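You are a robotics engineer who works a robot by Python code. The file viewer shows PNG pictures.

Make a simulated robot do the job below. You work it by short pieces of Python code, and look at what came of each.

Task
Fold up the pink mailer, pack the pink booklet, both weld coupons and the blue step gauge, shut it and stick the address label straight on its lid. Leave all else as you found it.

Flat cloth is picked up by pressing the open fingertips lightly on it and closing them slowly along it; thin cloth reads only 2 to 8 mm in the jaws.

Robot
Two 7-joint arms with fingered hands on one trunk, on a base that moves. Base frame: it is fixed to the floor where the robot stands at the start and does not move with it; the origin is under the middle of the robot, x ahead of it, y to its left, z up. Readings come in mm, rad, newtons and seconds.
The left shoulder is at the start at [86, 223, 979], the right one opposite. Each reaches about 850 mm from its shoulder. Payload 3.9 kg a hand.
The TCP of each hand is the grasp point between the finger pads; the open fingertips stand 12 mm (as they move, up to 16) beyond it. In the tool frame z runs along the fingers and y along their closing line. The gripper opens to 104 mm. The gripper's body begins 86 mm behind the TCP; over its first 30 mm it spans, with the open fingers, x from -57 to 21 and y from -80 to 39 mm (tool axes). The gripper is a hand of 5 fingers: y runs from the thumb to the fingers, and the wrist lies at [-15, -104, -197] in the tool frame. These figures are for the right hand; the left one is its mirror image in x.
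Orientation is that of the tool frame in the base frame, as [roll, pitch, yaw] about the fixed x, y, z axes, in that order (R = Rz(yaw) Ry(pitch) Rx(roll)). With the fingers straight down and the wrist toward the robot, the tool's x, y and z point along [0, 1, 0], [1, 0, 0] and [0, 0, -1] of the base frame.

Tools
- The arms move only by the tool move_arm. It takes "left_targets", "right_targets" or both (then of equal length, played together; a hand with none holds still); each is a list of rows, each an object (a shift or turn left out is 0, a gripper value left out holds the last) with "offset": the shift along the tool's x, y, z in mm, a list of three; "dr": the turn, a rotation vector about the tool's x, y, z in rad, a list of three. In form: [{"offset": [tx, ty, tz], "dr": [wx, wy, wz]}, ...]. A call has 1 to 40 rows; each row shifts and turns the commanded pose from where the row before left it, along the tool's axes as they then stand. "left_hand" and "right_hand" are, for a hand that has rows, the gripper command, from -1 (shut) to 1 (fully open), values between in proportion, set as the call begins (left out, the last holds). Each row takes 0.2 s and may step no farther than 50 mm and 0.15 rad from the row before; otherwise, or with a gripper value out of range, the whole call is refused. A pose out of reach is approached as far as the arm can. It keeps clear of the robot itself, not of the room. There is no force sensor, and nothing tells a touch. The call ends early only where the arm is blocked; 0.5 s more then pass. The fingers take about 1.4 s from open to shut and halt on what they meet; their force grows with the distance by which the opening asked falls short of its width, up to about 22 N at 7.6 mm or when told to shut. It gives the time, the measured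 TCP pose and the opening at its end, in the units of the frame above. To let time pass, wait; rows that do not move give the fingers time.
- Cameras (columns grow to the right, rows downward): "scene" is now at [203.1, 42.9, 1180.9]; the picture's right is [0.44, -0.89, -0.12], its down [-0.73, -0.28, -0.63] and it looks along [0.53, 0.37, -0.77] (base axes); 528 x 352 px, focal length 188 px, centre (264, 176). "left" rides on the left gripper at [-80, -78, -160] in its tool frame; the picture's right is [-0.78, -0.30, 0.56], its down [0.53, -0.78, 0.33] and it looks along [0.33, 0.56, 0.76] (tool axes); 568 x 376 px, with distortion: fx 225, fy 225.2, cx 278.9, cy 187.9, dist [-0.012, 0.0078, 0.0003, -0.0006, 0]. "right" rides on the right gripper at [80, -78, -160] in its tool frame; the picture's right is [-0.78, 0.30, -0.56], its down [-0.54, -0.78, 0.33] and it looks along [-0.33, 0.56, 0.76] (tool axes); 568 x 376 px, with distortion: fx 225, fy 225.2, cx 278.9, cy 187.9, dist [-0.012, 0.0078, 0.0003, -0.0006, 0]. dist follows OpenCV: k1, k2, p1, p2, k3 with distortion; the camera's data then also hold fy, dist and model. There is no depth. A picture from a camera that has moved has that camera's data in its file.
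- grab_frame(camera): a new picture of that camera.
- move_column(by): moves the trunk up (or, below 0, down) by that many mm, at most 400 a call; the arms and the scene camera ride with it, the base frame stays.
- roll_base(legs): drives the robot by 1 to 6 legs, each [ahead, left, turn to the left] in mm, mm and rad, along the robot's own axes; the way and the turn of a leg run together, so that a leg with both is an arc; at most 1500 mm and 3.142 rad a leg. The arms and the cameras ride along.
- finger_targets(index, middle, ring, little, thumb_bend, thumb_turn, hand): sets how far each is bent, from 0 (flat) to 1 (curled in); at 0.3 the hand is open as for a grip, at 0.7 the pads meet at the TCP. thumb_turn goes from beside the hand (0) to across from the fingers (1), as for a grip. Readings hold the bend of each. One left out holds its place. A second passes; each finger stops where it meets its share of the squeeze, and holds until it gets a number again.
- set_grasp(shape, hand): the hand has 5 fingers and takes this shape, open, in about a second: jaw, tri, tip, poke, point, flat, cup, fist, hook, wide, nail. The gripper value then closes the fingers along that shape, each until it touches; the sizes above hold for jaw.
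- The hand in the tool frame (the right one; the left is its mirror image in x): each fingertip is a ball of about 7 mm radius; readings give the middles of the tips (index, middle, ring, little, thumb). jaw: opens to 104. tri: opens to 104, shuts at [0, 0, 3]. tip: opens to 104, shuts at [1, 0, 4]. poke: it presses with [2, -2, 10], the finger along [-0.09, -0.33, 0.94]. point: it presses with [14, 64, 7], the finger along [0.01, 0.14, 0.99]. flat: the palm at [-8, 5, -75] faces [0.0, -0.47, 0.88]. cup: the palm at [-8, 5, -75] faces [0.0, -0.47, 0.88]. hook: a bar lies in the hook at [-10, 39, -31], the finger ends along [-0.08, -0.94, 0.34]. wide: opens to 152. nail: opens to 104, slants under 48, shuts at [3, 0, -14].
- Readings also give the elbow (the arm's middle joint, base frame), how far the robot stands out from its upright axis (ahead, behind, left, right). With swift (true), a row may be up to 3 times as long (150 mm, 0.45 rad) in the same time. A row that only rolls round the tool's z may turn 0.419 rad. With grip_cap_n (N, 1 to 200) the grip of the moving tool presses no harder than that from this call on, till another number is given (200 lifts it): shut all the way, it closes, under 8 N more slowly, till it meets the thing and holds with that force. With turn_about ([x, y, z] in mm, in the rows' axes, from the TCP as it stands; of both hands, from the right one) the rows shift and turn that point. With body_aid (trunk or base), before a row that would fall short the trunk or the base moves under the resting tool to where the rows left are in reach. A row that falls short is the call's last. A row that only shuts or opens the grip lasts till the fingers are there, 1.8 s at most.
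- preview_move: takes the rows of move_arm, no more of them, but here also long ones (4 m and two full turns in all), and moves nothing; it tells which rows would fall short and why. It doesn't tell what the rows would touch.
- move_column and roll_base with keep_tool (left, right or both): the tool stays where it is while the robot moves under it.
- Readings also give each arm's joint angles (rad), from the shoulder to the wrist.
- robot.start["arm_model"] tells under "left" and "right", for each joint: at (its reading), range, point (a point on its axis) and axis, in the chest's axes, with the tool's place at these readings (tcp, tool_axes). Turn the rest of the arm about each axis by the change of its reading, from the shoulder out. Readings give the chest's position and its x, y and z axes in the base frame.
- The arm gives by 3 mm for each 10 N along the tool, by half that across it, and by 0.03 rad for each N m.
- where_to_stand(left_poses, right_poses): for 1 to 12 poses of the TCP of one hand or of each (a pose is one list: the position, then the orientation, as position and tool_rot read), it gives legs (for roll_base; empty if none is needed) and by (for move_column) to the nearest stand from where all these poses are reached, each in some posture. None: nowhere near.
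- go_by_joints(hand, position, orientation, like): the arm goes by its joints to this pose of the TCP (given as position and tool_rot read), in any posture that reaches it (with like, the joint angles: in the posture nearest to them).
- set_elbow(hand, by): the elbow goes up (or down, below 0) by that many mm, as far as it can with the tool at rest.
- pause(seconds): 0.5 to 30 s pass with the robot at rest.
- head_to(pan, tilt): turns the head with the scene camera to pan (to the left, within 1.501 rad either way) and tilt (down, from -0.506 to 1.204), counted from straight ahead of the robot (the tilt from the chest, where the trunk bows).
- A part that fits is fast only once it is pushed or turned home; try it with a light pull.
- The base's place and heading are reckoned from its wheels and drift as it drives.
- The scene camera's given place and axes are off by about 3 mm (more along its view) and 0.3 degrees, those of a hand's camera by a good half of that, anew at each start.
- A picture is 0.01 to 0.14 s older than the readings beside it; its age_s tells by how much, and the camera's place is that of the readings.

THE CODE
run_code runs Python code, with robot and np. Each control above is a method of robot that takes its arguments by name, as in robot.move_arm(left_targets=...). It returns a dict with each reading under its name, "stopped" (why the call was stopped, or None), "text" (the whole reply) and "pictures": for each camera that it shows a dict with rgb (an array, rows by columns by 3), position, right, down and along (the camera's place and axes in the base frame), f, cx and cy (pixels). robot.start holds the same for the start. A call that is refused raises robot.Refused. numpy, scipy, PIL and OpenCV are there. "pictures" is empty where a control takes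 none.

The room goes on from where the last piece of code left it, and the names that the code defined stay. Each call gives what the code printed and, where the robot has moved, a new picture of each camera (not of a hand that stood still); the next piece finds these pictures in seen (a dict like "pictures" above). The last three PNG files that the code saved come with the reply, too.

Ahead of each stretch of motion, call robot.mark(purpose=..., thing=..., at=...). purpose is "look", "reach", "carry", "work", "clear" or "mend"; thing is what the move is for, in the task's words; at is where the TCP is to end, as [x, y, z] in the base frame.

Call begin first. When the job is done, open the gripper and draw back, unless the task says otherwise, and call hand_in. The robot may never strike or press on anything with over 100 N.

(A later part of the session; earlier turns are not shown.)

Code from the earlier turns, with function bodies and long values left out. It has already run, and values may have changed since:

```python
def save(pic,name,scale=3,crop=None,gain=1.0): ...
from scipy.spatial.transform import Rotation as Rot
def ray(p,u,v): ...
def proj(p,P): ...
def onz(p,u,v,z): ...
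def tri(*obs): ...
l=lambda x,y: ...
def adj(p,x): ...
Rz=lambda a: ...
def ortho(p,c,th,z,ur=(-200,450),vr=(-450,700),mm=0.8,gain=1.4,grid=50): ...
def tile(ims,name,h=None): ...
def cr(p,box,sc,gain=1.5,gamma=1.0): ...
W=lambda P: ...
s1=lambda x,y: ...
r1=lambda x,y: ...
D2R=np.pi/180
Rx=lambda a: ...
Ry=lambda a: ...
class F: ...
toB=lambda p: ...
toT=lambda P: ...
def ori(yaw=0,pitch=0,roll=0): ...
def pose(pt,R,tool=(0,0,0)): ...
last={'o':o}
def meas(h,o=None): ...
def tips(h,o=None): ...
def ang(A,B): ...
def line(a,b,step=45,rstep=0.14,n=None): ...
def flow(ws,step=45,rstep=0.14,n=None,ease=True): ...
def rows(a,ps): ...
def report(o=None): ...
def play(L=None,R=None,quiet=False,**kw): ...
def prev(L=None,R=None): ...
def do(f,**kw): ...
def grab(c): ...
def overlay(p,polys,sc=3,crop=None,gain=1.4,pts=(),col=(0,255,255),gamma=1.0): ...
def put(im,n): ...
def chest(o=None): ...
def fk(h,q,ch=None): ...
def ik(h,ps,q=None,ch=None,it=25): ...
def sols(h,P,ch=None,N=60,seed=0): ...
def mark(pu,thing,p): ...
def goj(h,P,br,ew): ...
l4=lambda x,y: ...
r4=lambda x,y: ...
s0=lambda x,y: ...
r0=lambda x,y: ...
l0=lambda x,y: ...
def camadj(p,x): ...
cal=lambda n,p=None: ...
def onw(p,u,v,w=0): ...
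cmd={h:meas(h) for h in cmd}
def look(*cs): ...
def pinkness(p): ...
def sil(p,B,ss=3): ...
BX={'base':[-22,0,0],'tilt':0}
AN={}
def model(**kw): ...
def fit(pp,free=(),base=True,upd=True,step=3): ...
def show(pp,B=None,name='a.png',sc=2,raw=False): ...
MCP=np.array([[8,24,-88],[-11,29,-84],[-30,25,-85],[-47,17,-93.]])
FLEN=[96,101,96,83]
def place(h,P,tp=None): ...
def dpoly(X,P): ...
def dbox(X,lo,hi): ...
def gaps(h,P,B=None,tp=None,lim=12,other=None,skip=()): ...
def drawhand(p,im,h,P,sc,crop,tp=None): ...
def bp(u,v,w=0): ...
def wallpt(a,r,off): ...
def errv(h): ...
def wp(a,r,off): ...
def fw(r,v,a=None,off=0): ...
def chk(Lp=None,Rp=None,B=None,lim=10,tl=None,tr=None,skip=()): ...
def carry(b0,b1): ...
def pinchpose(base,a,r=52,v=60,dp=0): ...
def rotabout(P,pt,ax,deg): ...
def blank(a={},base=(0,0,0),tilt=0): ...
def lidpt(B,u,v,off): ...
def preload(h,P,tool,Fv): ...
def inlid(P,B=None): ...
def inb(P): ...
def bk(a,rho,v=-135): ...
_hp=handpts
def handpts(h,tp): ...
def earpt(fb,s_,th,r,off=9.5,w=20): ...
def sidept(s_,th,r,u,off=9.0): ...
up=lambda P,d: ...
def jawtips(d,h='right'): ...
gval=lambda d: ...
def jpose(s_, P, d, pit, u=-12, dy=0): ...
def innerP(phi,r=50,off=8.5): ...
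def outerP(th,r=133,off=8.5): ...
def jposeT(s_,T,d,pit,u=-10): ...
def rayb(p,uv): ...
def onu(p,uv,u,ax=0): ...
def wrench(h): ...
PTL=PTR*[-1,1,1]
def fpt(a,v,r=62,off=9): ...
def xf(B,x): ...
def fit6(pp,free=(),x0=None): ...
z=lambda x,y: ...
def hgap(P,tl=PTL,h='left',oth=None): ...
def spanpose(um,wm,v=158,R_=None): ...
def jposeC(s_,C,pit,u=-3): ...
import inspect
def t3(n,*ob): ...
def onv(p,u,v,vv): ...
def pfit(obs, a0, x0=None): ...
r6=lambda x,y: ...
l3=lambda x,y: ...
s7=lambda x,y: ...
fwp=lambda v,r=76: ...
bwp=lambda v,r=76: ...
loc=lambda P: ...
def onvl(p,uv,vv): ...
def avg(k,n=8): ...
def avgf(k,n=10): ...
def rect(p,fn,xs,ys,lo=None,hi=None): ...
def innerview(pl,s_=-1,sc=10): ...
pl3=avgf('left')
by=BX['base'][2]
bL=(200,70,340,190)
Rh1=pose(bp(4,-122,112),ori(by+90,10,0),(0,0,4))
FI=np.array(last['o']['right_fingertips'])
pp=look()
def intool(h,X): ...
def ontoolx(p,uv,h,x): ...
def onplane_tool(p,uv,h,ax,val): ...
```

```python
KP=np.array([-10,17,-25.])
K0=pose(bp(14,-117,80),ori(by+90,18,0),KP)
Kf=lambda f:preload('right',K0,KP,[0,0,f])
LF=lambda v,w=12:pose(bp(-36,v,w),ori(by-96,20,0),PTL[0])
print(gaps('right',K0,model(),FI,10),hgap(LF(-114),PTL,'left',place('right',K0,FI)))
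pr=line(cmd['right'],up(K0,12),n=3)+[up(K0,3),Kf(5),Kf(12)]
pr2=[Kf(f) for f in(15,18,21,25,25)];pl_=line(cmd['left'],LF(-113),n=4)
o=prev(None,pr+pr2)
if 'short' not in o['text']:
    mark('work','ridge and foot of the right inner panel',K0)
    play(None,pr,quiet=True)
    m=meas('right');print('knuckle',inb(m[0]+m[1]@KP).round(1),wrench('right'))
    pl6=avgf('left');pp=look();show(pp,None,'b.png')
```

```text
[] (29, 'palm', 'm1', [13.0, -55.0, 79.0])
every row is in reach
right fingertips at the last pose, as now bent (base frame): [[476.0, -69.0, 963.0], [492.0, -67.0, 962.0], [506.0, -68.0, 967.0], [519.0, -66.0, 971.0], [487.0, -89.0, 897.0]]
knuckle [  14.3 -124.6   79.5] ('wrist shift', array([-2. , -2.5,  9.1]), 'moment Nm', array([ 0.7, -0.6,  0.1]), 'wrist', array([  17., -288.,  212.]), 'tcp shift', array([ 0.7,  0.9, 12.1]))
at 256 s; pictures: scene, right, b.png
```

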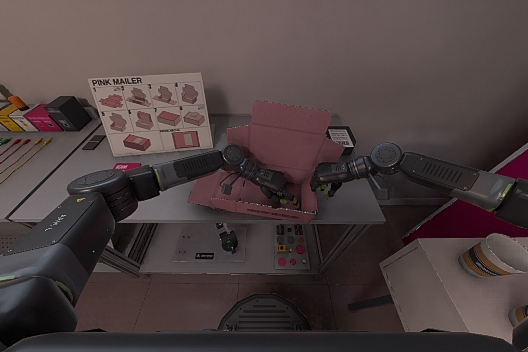

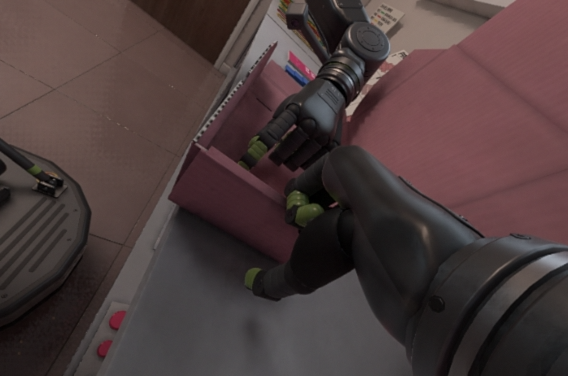

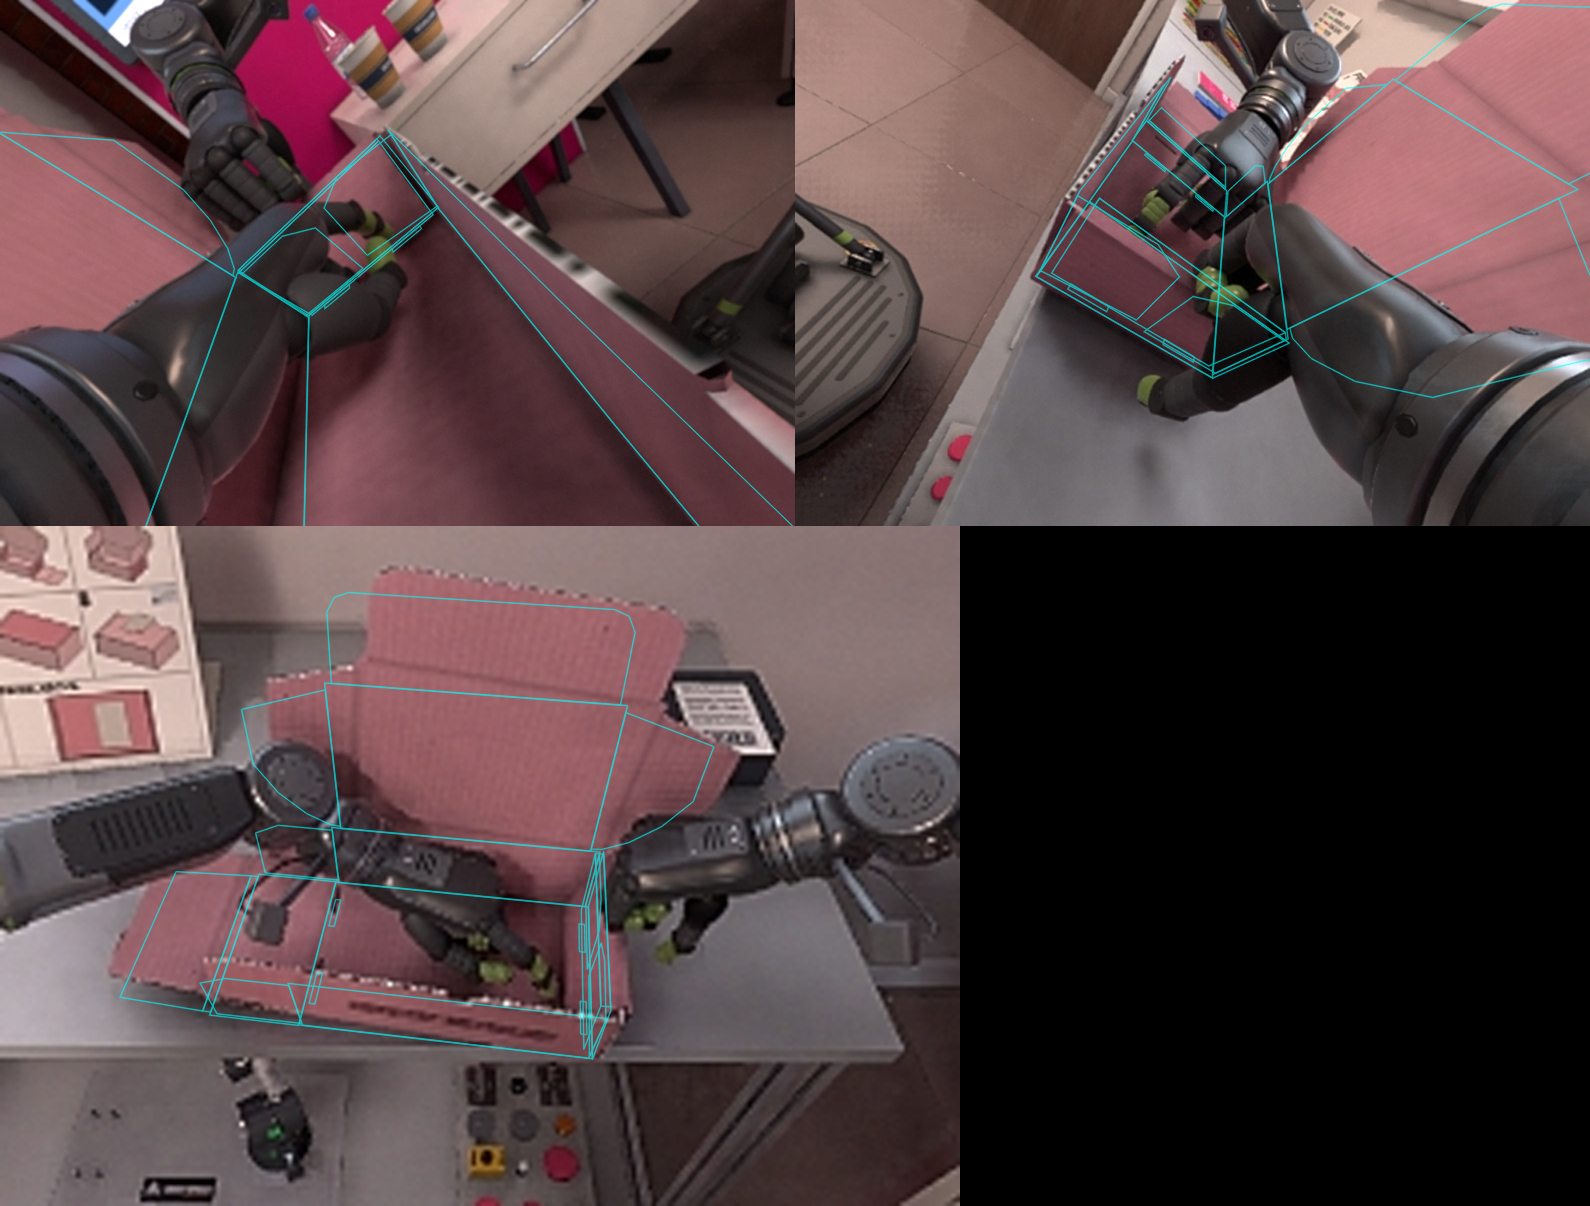

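```python
pr_=avgf('right')
put(np.hstack([cr(pr_,(160,120,300,240),6,2.2),cr(pl6,bL,6,2.2)]),'a.png')
print(inb(tips('left')[0]).round(1),last['o']['left_fingertips'][0],last['o']['right_fingertips'])
```

```text
[-39.8 -80.3  32.1] [-13.6, 60.9, -0.3] [[6.1, -5.9, -58.0], [-8.7, -8.5, -60.8], [-24.0, -9.9, -63.0], [-37.1, -9.6, -67.8], [0.2, -43.9, 3.1]]
at 257 s; pictures: a.png
```

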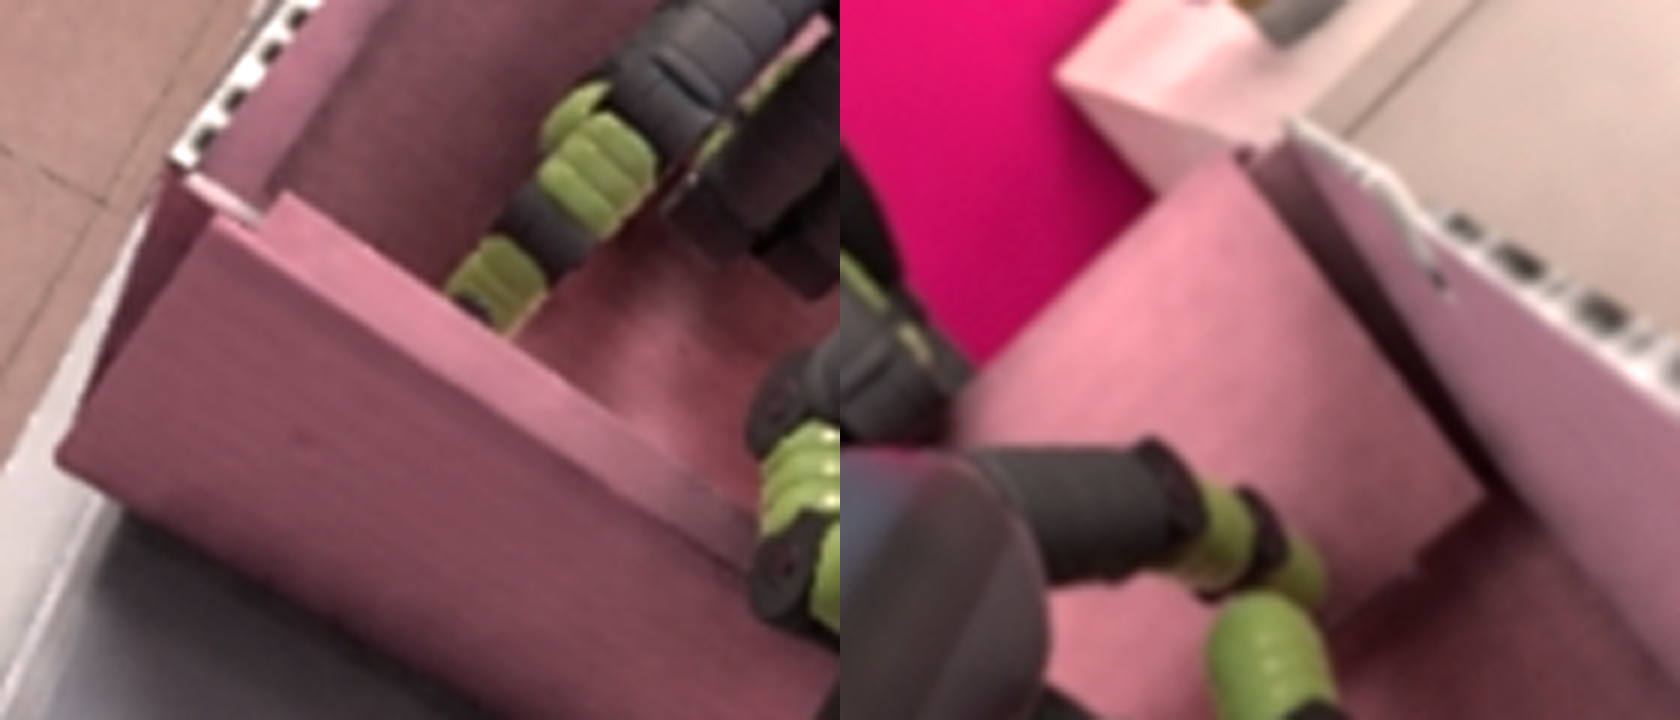

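```python
def shiftb(P,du=0,dv=0,dw=0): return (P[0]+Rz(BX['base'][2]*D2R)@np.array([du,dv,dw],float),P[1])
def ferr(h):
    m=meas(h);c=cmd[h];d=m[1].T@(m[0]-c[0]);Fv=m[1]@(d/[0.15,0.15,0.3]);Rb=Rz(BX['base'][2]*D2R)
    return 'shift',((m[0]-c[0])@Rb).round(1),'M',(Rot.from_matrix(m[1]@c[1].T).as_rotvec()@Rb/0.03).round(2)
Rb1=shiftb(cmd['right'],0,9,1)
pl_=line(cmd['left'],LF(-112),n=5);pr=line(cmd['right'],Rb1,n=3)
play(pl_,pr,quiet=True)
m=meas('right');print('knuckle',inb(m[0]+m[1]@KP).round(1),ferr('right'),ferr('left'),inb(tips('left')[0]).round(1),last['o']['left_fingertips'][0],last['o']['right_fingertips'][1])
pl7=avgf('left');put(np.hstack([innerview(pl3),innerview(pl7)]),'a.png');pp=look();show(pp,None,'b.png')
```

```text
knuckle [  15.9 -116.8   77.2] ('shift', array([ 2.2, -0.4,  8.9]), 'M', array([ 0.4, -0.5, -0.1])) ('shift', array([-1.8,  1.3,  2.3]), 'M', array([-0.2, -0.1, -0.2])) [ -39.6 -108.7   13.1] [-14.6, 59.9, 0.9] [-11.6, -10.3, -59.5]
at 259 s; pictures: scene, right, left, a.png, b.png
```

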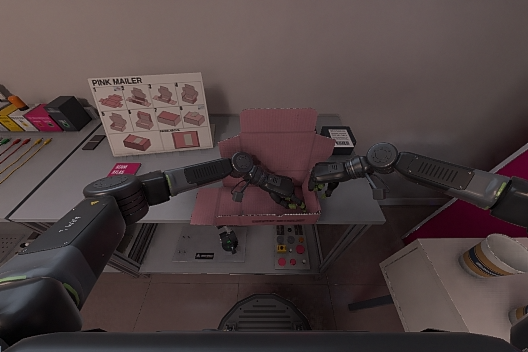

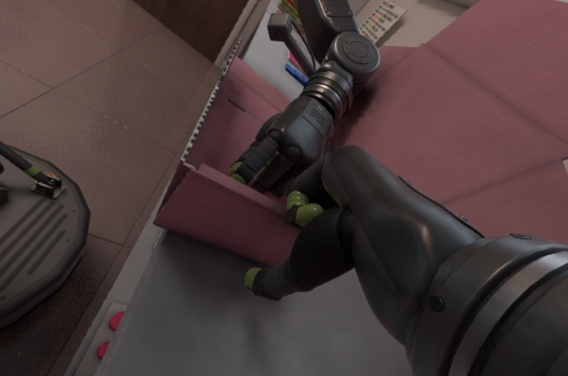

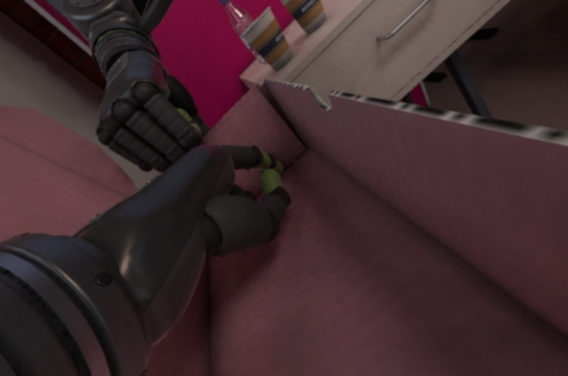

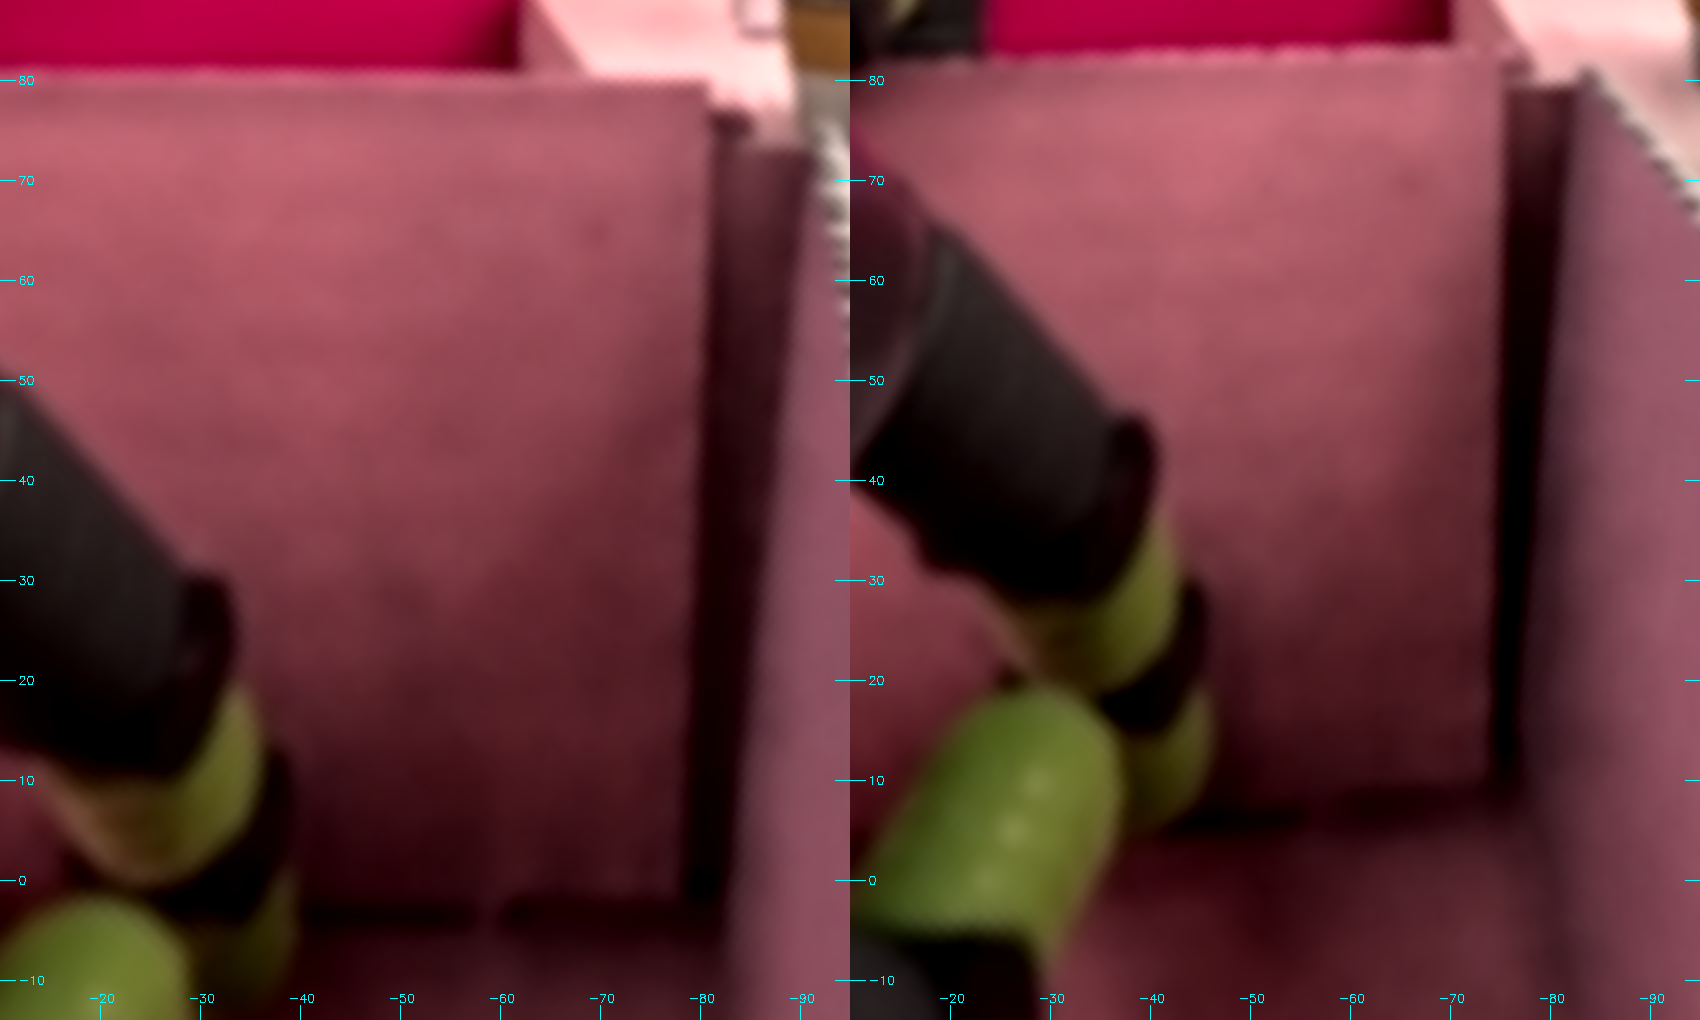

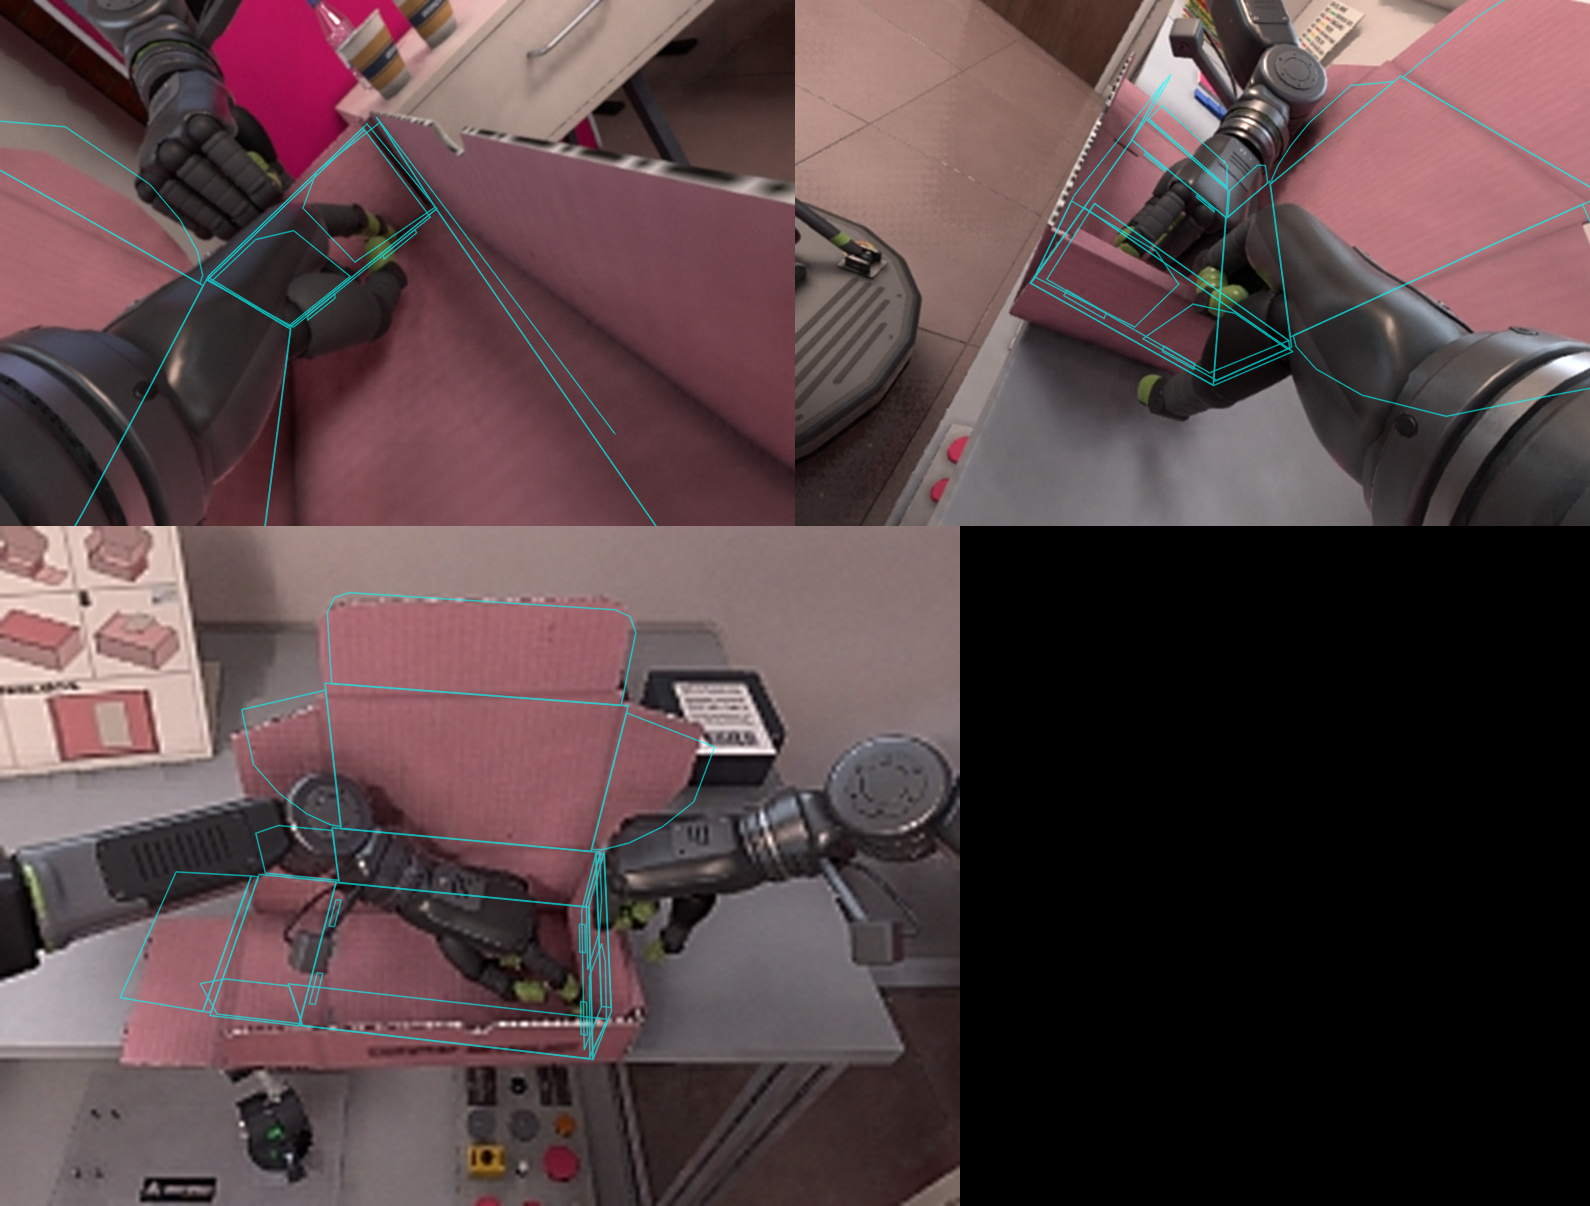

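```python
BX['base']=[-88,-35,2.0];AN['f']=87
fit(pp,['b']);by=BX['base'][2];B6,x6=fit6(pp,['b'])
pr_=avgf('right')
put(innerview(pl7),'a.png');put(np.hstack([cr(pr_,(140,130,280,250),6,2.2),cr(pl7,bL,6,2.4)]),'b.png');show(pp,None,'c.png')
m=meas('right');print('knuckle',inb(m[0]+m[1]@KP).round(1),inb(tips('left')[0]).round(1))
```

```text
base [-94.7 -39.9   1.8] tilt 0 {'f': 87.0, 'fl': 0.0, 'b': 85.7, 'lid': -0.6, 'ebR': 90.0, 'efR': 90.0, 'oR': 90.0, 'iR': 180.0}
shift [ 0.4 -1.2  1.7] rot [-0.3  1.1 -0.2] {'b': np.float64(86.9)} cost 53319 52921
knuckle [  17.2 -107.1   77.2] [-36.3 -90.   13.1]
at 259 s; pictures: a.png, b.png, c.png
```

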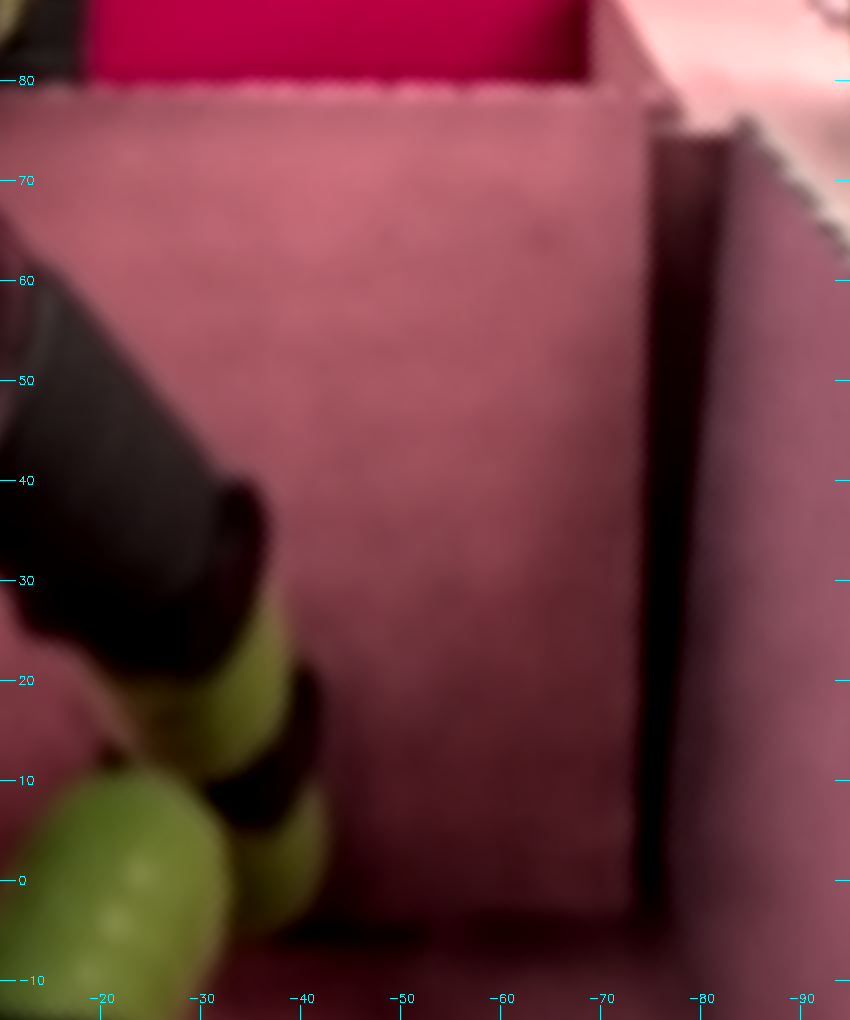

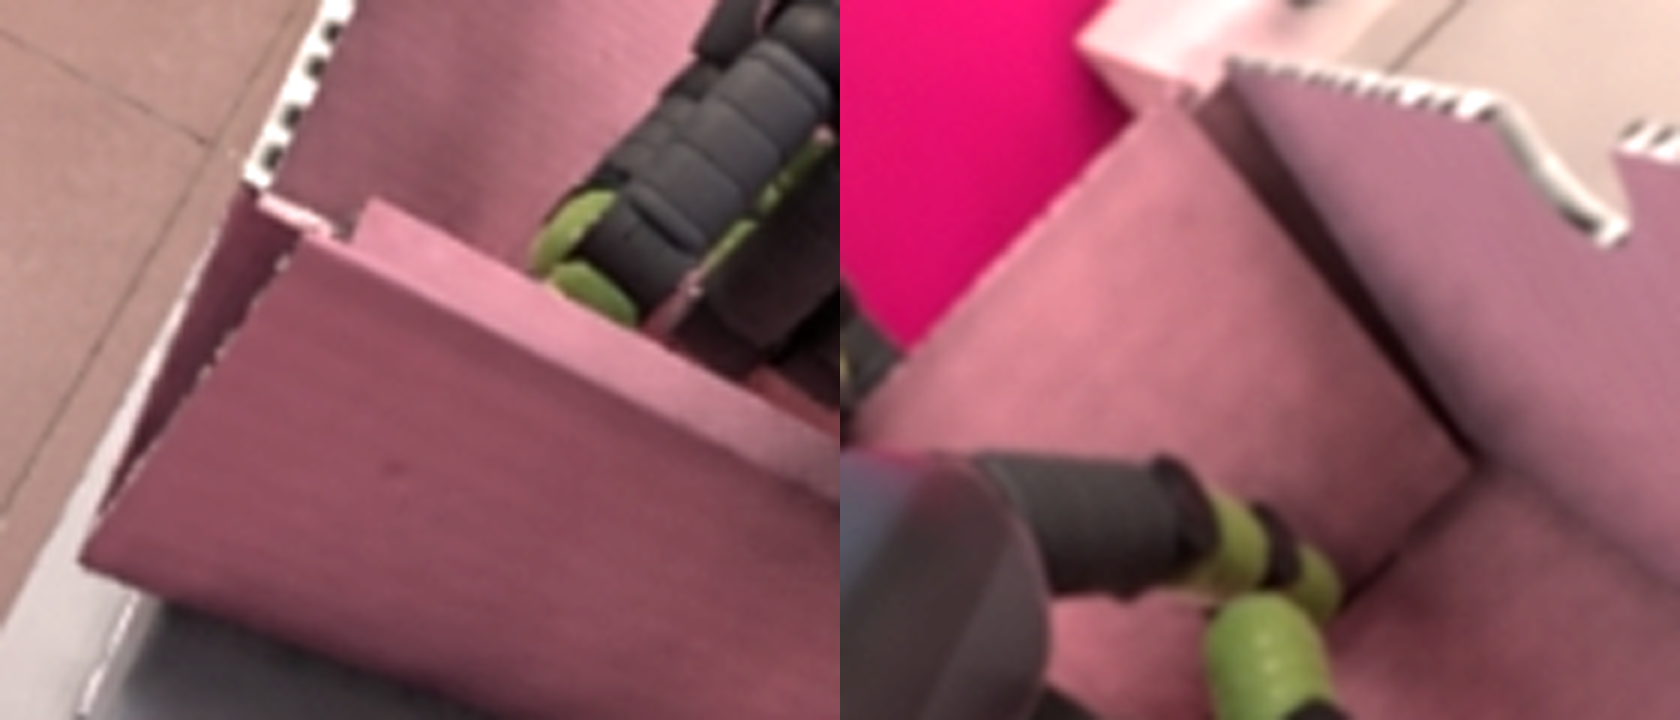

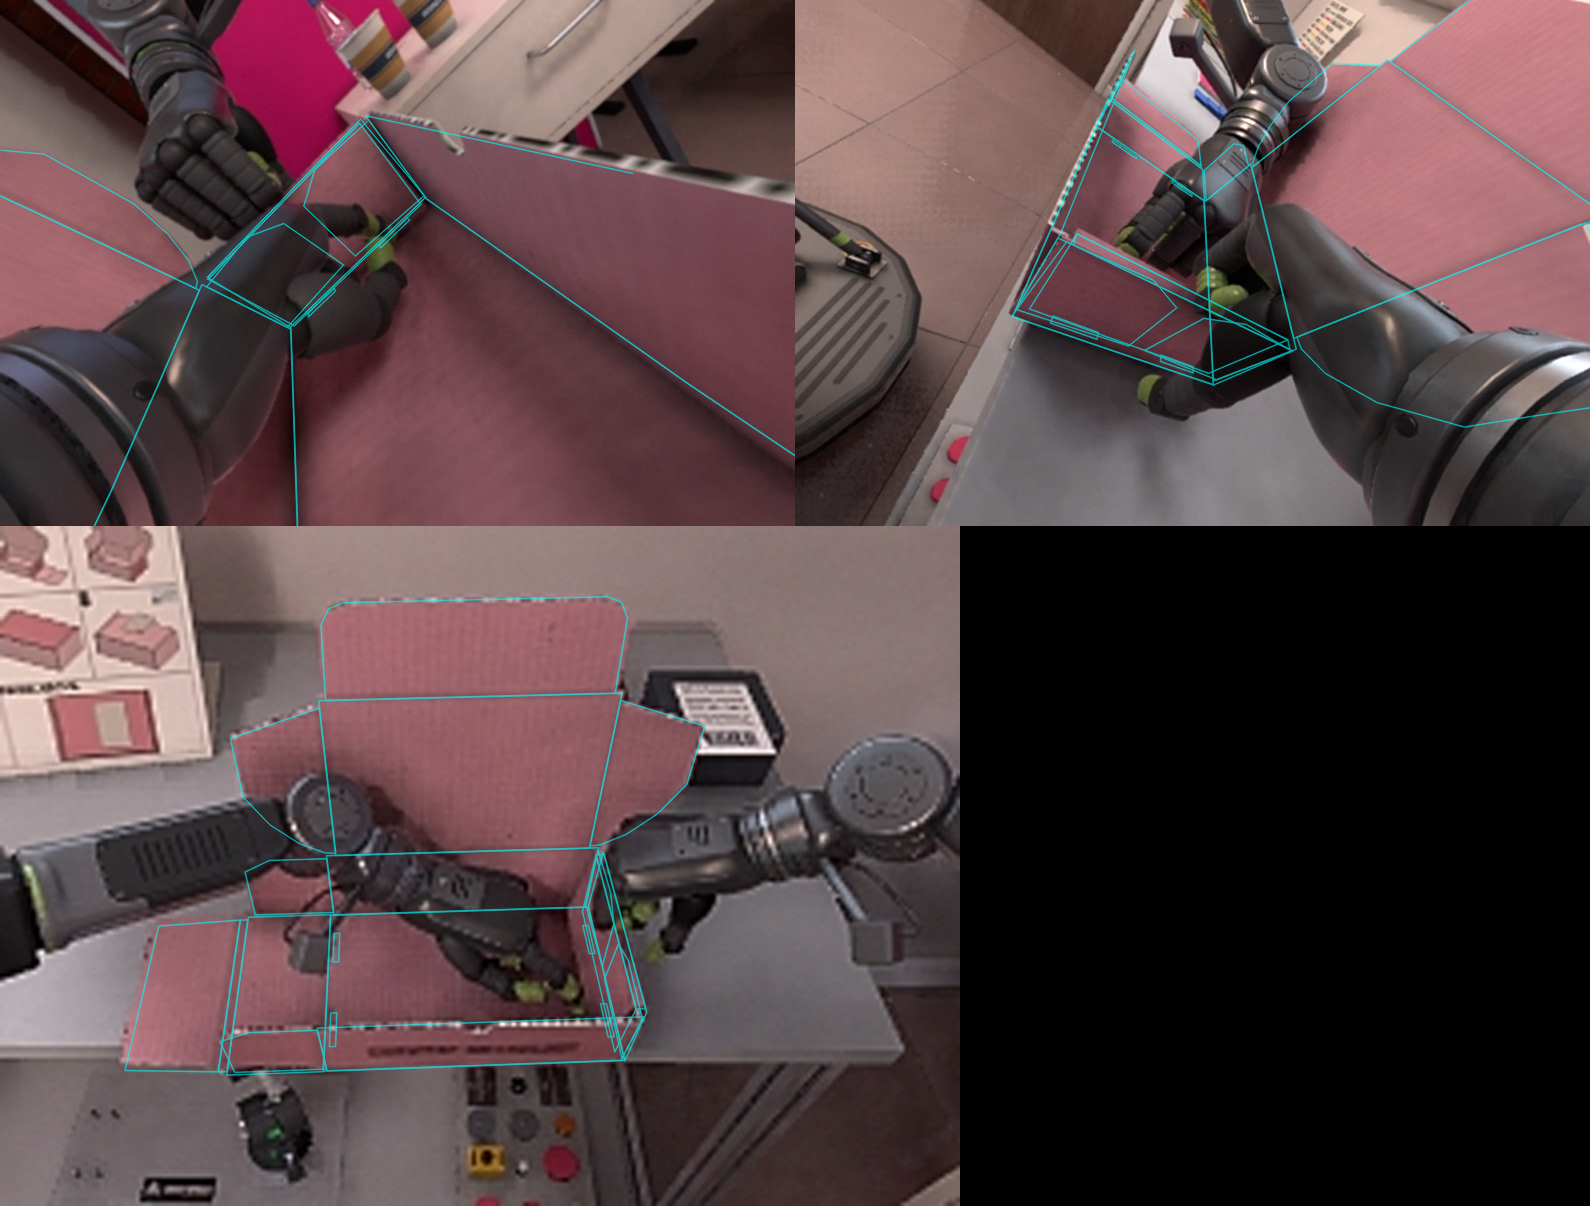

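```python
AN['b']=86.5
LG=lambda u,v,w=12,dy=-84:pose(bp(u,v,w),ori(by+dy,20,0),PTL[0])
p1=flow([cmd['left'],LG(-15,-88,13,-93),LG(12,-89,12)],step=20)
p2=line(LG(12,-89,12),LG(12,-109,11),n=4)
chk(p1+p2[-1:],None,model(),8,tl=PTL,tr=FI,skip=('floor','iR','table','efR','ebR','oR'))
print([hgap(P)[0] for P in p1+p2]);o=prev(p1+p2)
```

```text
0 ['L:lid-wrist -1', 'L:wL-wrist -3']
3 ['L:b-palm 7', 'L:lid-palm 6']
4 ['L:b-palm 7', 'L:lid-palm 6']
[35, 42, 44, 42, 39, 35, 32, 29]
every row is in reach
left fingertips at the last pose, as now bent (base frame): [[476.0, -25.0, 892.0], [457.0, 59.0, 924.0], [468.0, 71.0, 929.0], [478.0, 78.0, 932.0], [455.0, 6.0, 909.0]]
at 259 s; pictures: scene
```

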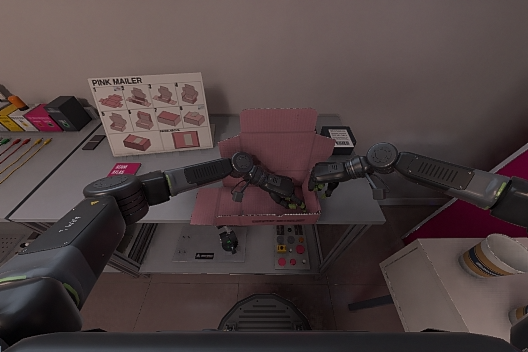

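```python
p1=flow([cmd['left'],LG(-20,-88,13,-90),LG(12,-89,12,-78)],step=20)
p2=line(LG(12,-89,12,-78),LG(12,-109,11,-78),n=4)
chk(p1+p2[-1:],None,model(),8,tl=PTL,tr=FI,skip=('floor','iR','table','efR','ebR','oR'))
mark('work','foot of the right inner panel',p2[-1])
play(p1+p2,None,quiet=True)
pp=look();fit(pp,['b']);by=BX['base'][2]
m=meas('right');print('knuckle',inb(m[0]+m[1]@KP).round(1),ferr('right'),ferr('left'),inb(tips('left')[0]).round(1),last['o']['left_fingertips'][0],last['o']['right_fingertips'][1])
pl8=avgf('left');put(innerview(pl8),'a.png');show(pp,None,'b.png')
```

```text
0 ['L:lid-wrist 0', 'L:wL-wrist -1']
base [-96.5 -45.8   2.8] tilt 0 {'f': 87.0, 'fl': 0.0, 'b': 85.0, 'lid': -0.6, 'ebR': 90.0, 'efR': 90.0, 'oR': 90.0, 'iR': 180.0}
knuckle [  16.8 -101.1   75.8] ('shift', array([ 1.5, -0.6,  7.5]), 'M', array([ 0.2, -0.6, -0.1])) ('shift', array([-3.5,  0.6,  1.2]), 'M', array([-0.4, -0.2,  0.2])) [  9.4 -99.8   8.7] [-11.9, 58.1, 3.0] [-9.8, -6.7, -59.5]
at 261 s; pictures: scene, left, a.png, b.png
```

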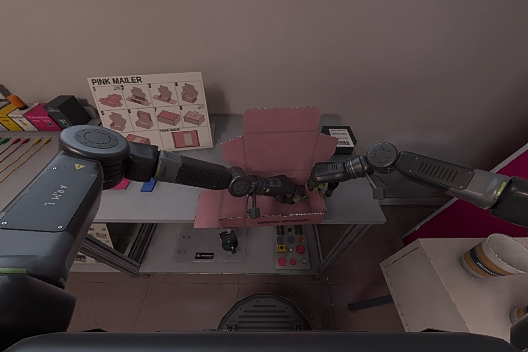

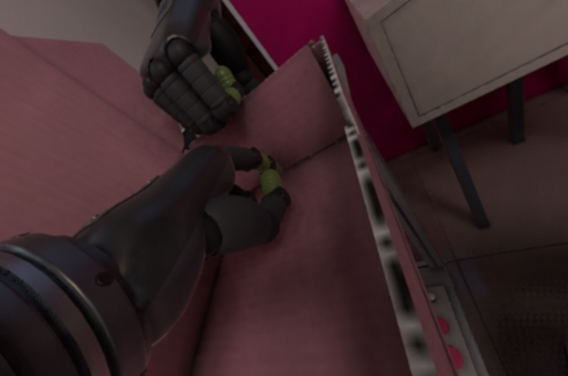

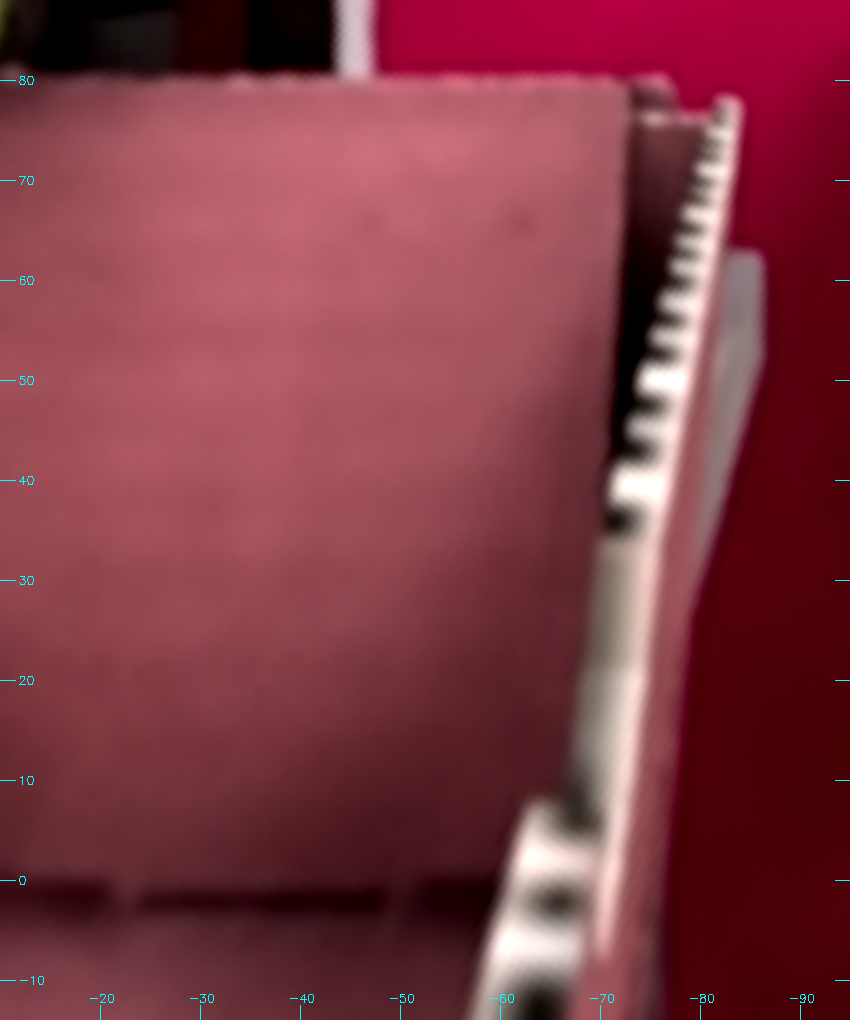

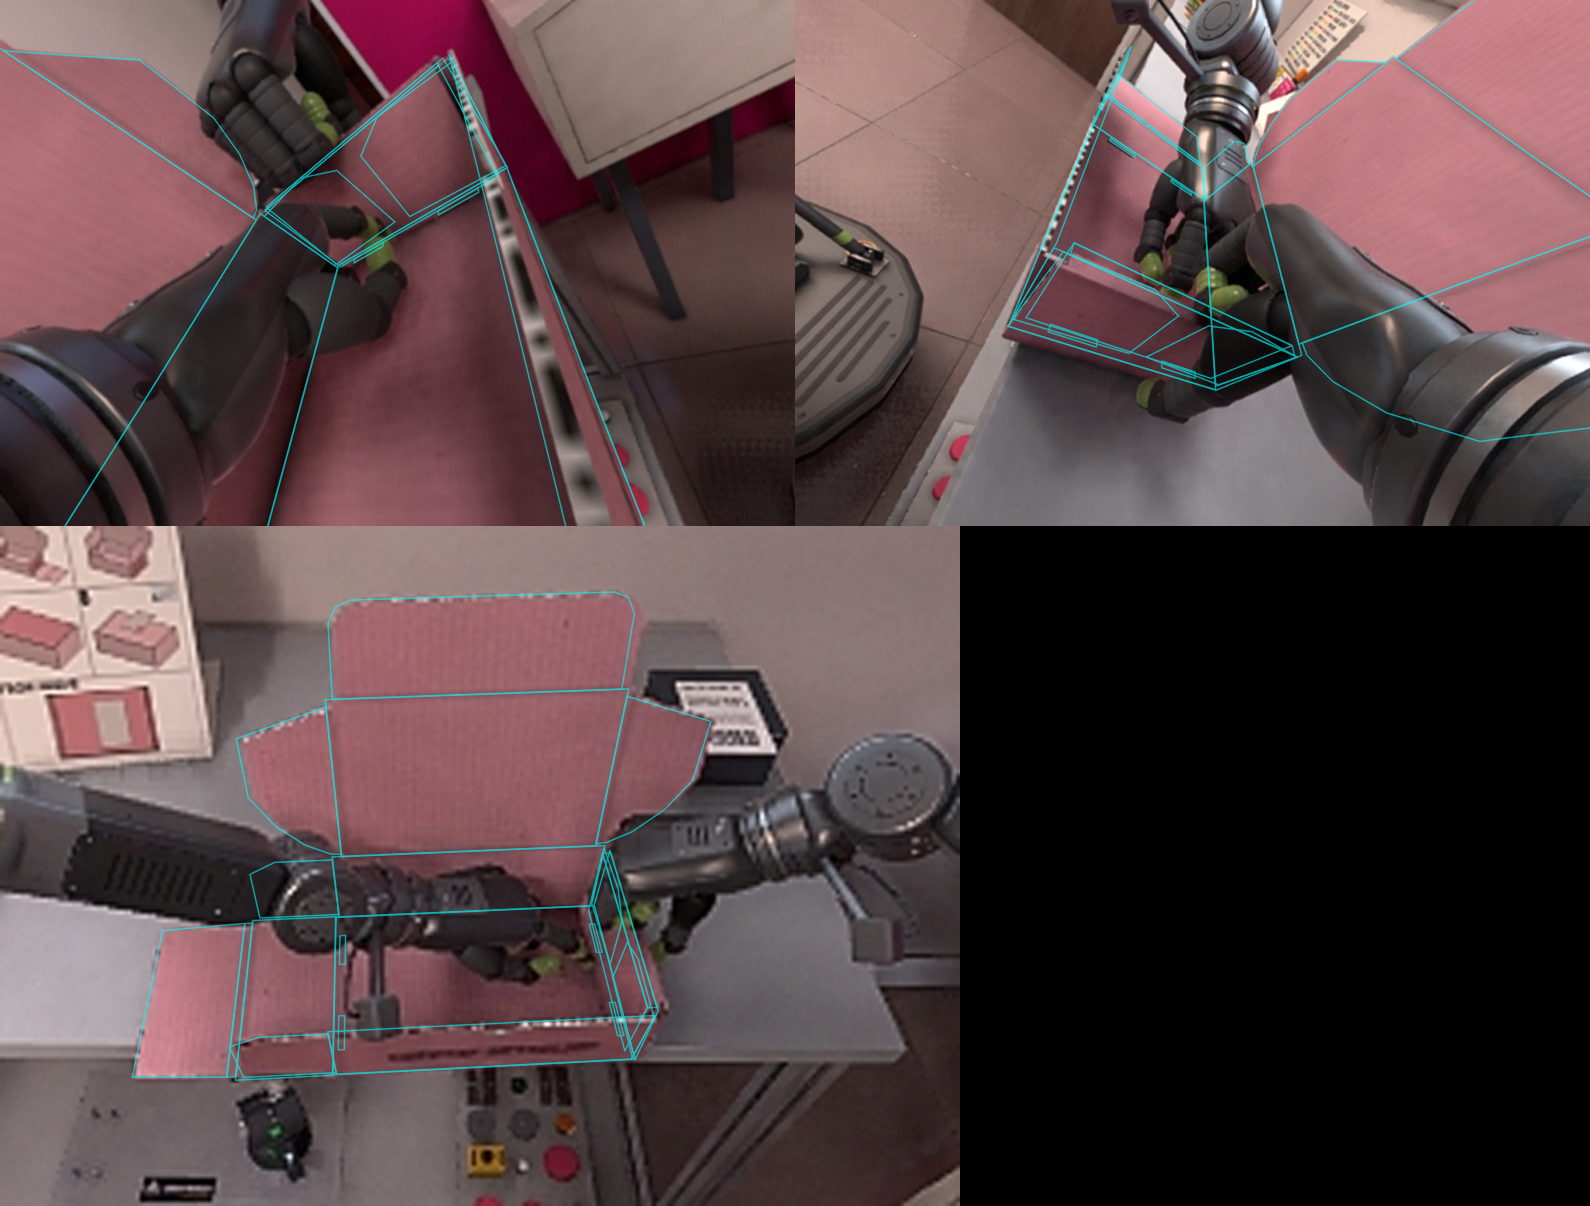

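```python
pr_=avgf('right')
print('outer bottom',inb(onw(pr_,(1003-795)/1.4,337/1.4,-2)).round(1),[inb(t).round(1) for t in tips('right')][4],last['o']['right_bend'],last['o']['right_fingertips'][4])
mark('work','outer wall of the right side',cmd['right'])
do('finger_targets',thumb_bend=0.62,hand='right')
def status():
    m=meas('right');print('knuckle',inb(m[0]+m[1]@KP).round(1),'R',ferr('right'),'L',ferr('left'),'\nLtip',inb(tips('left')[0]).round(1),last['o']['left_fingertips'][0],'Rthumb',inb(tips('right')[4]).round(1),last['o']['right_bend'],last['o']['time_s'])
status()
pl9=avgf('left');put(np.hstack([innerview(pl8),innerview(pl9)]),'a.png');pp=look();show(pp,None,'b.png')
```

```text
outer bottom [ -77.8 -125.7   -2. ] [  -2.  -149.9   32.9] [1.0, 1.0, 1.0, 1.0, 0.33, 1.0] [0.3, -43.7, 2.8]
knuckle [  17.6 -101.6   74.2] R ('shift', array([ 2.2, -1.1,  6. ]), 'M', array([ 0.1, -0.6, -0.1])) L ('shift', array([-2.3,  1.9, -0.4]), 'M', array([-0.1, -0.2,  0.1])) 
Ltip [   9.3 -102.5   11.1] [-13.8, 62.9, -0.1] Rthumb [   1.6 -139.1   32.8] [1.0, 1.0, 1.0, 1.0, 0.35, 1.0] 262.8
at 263 s; pictures: scene, right, left, a.png, b.png
```

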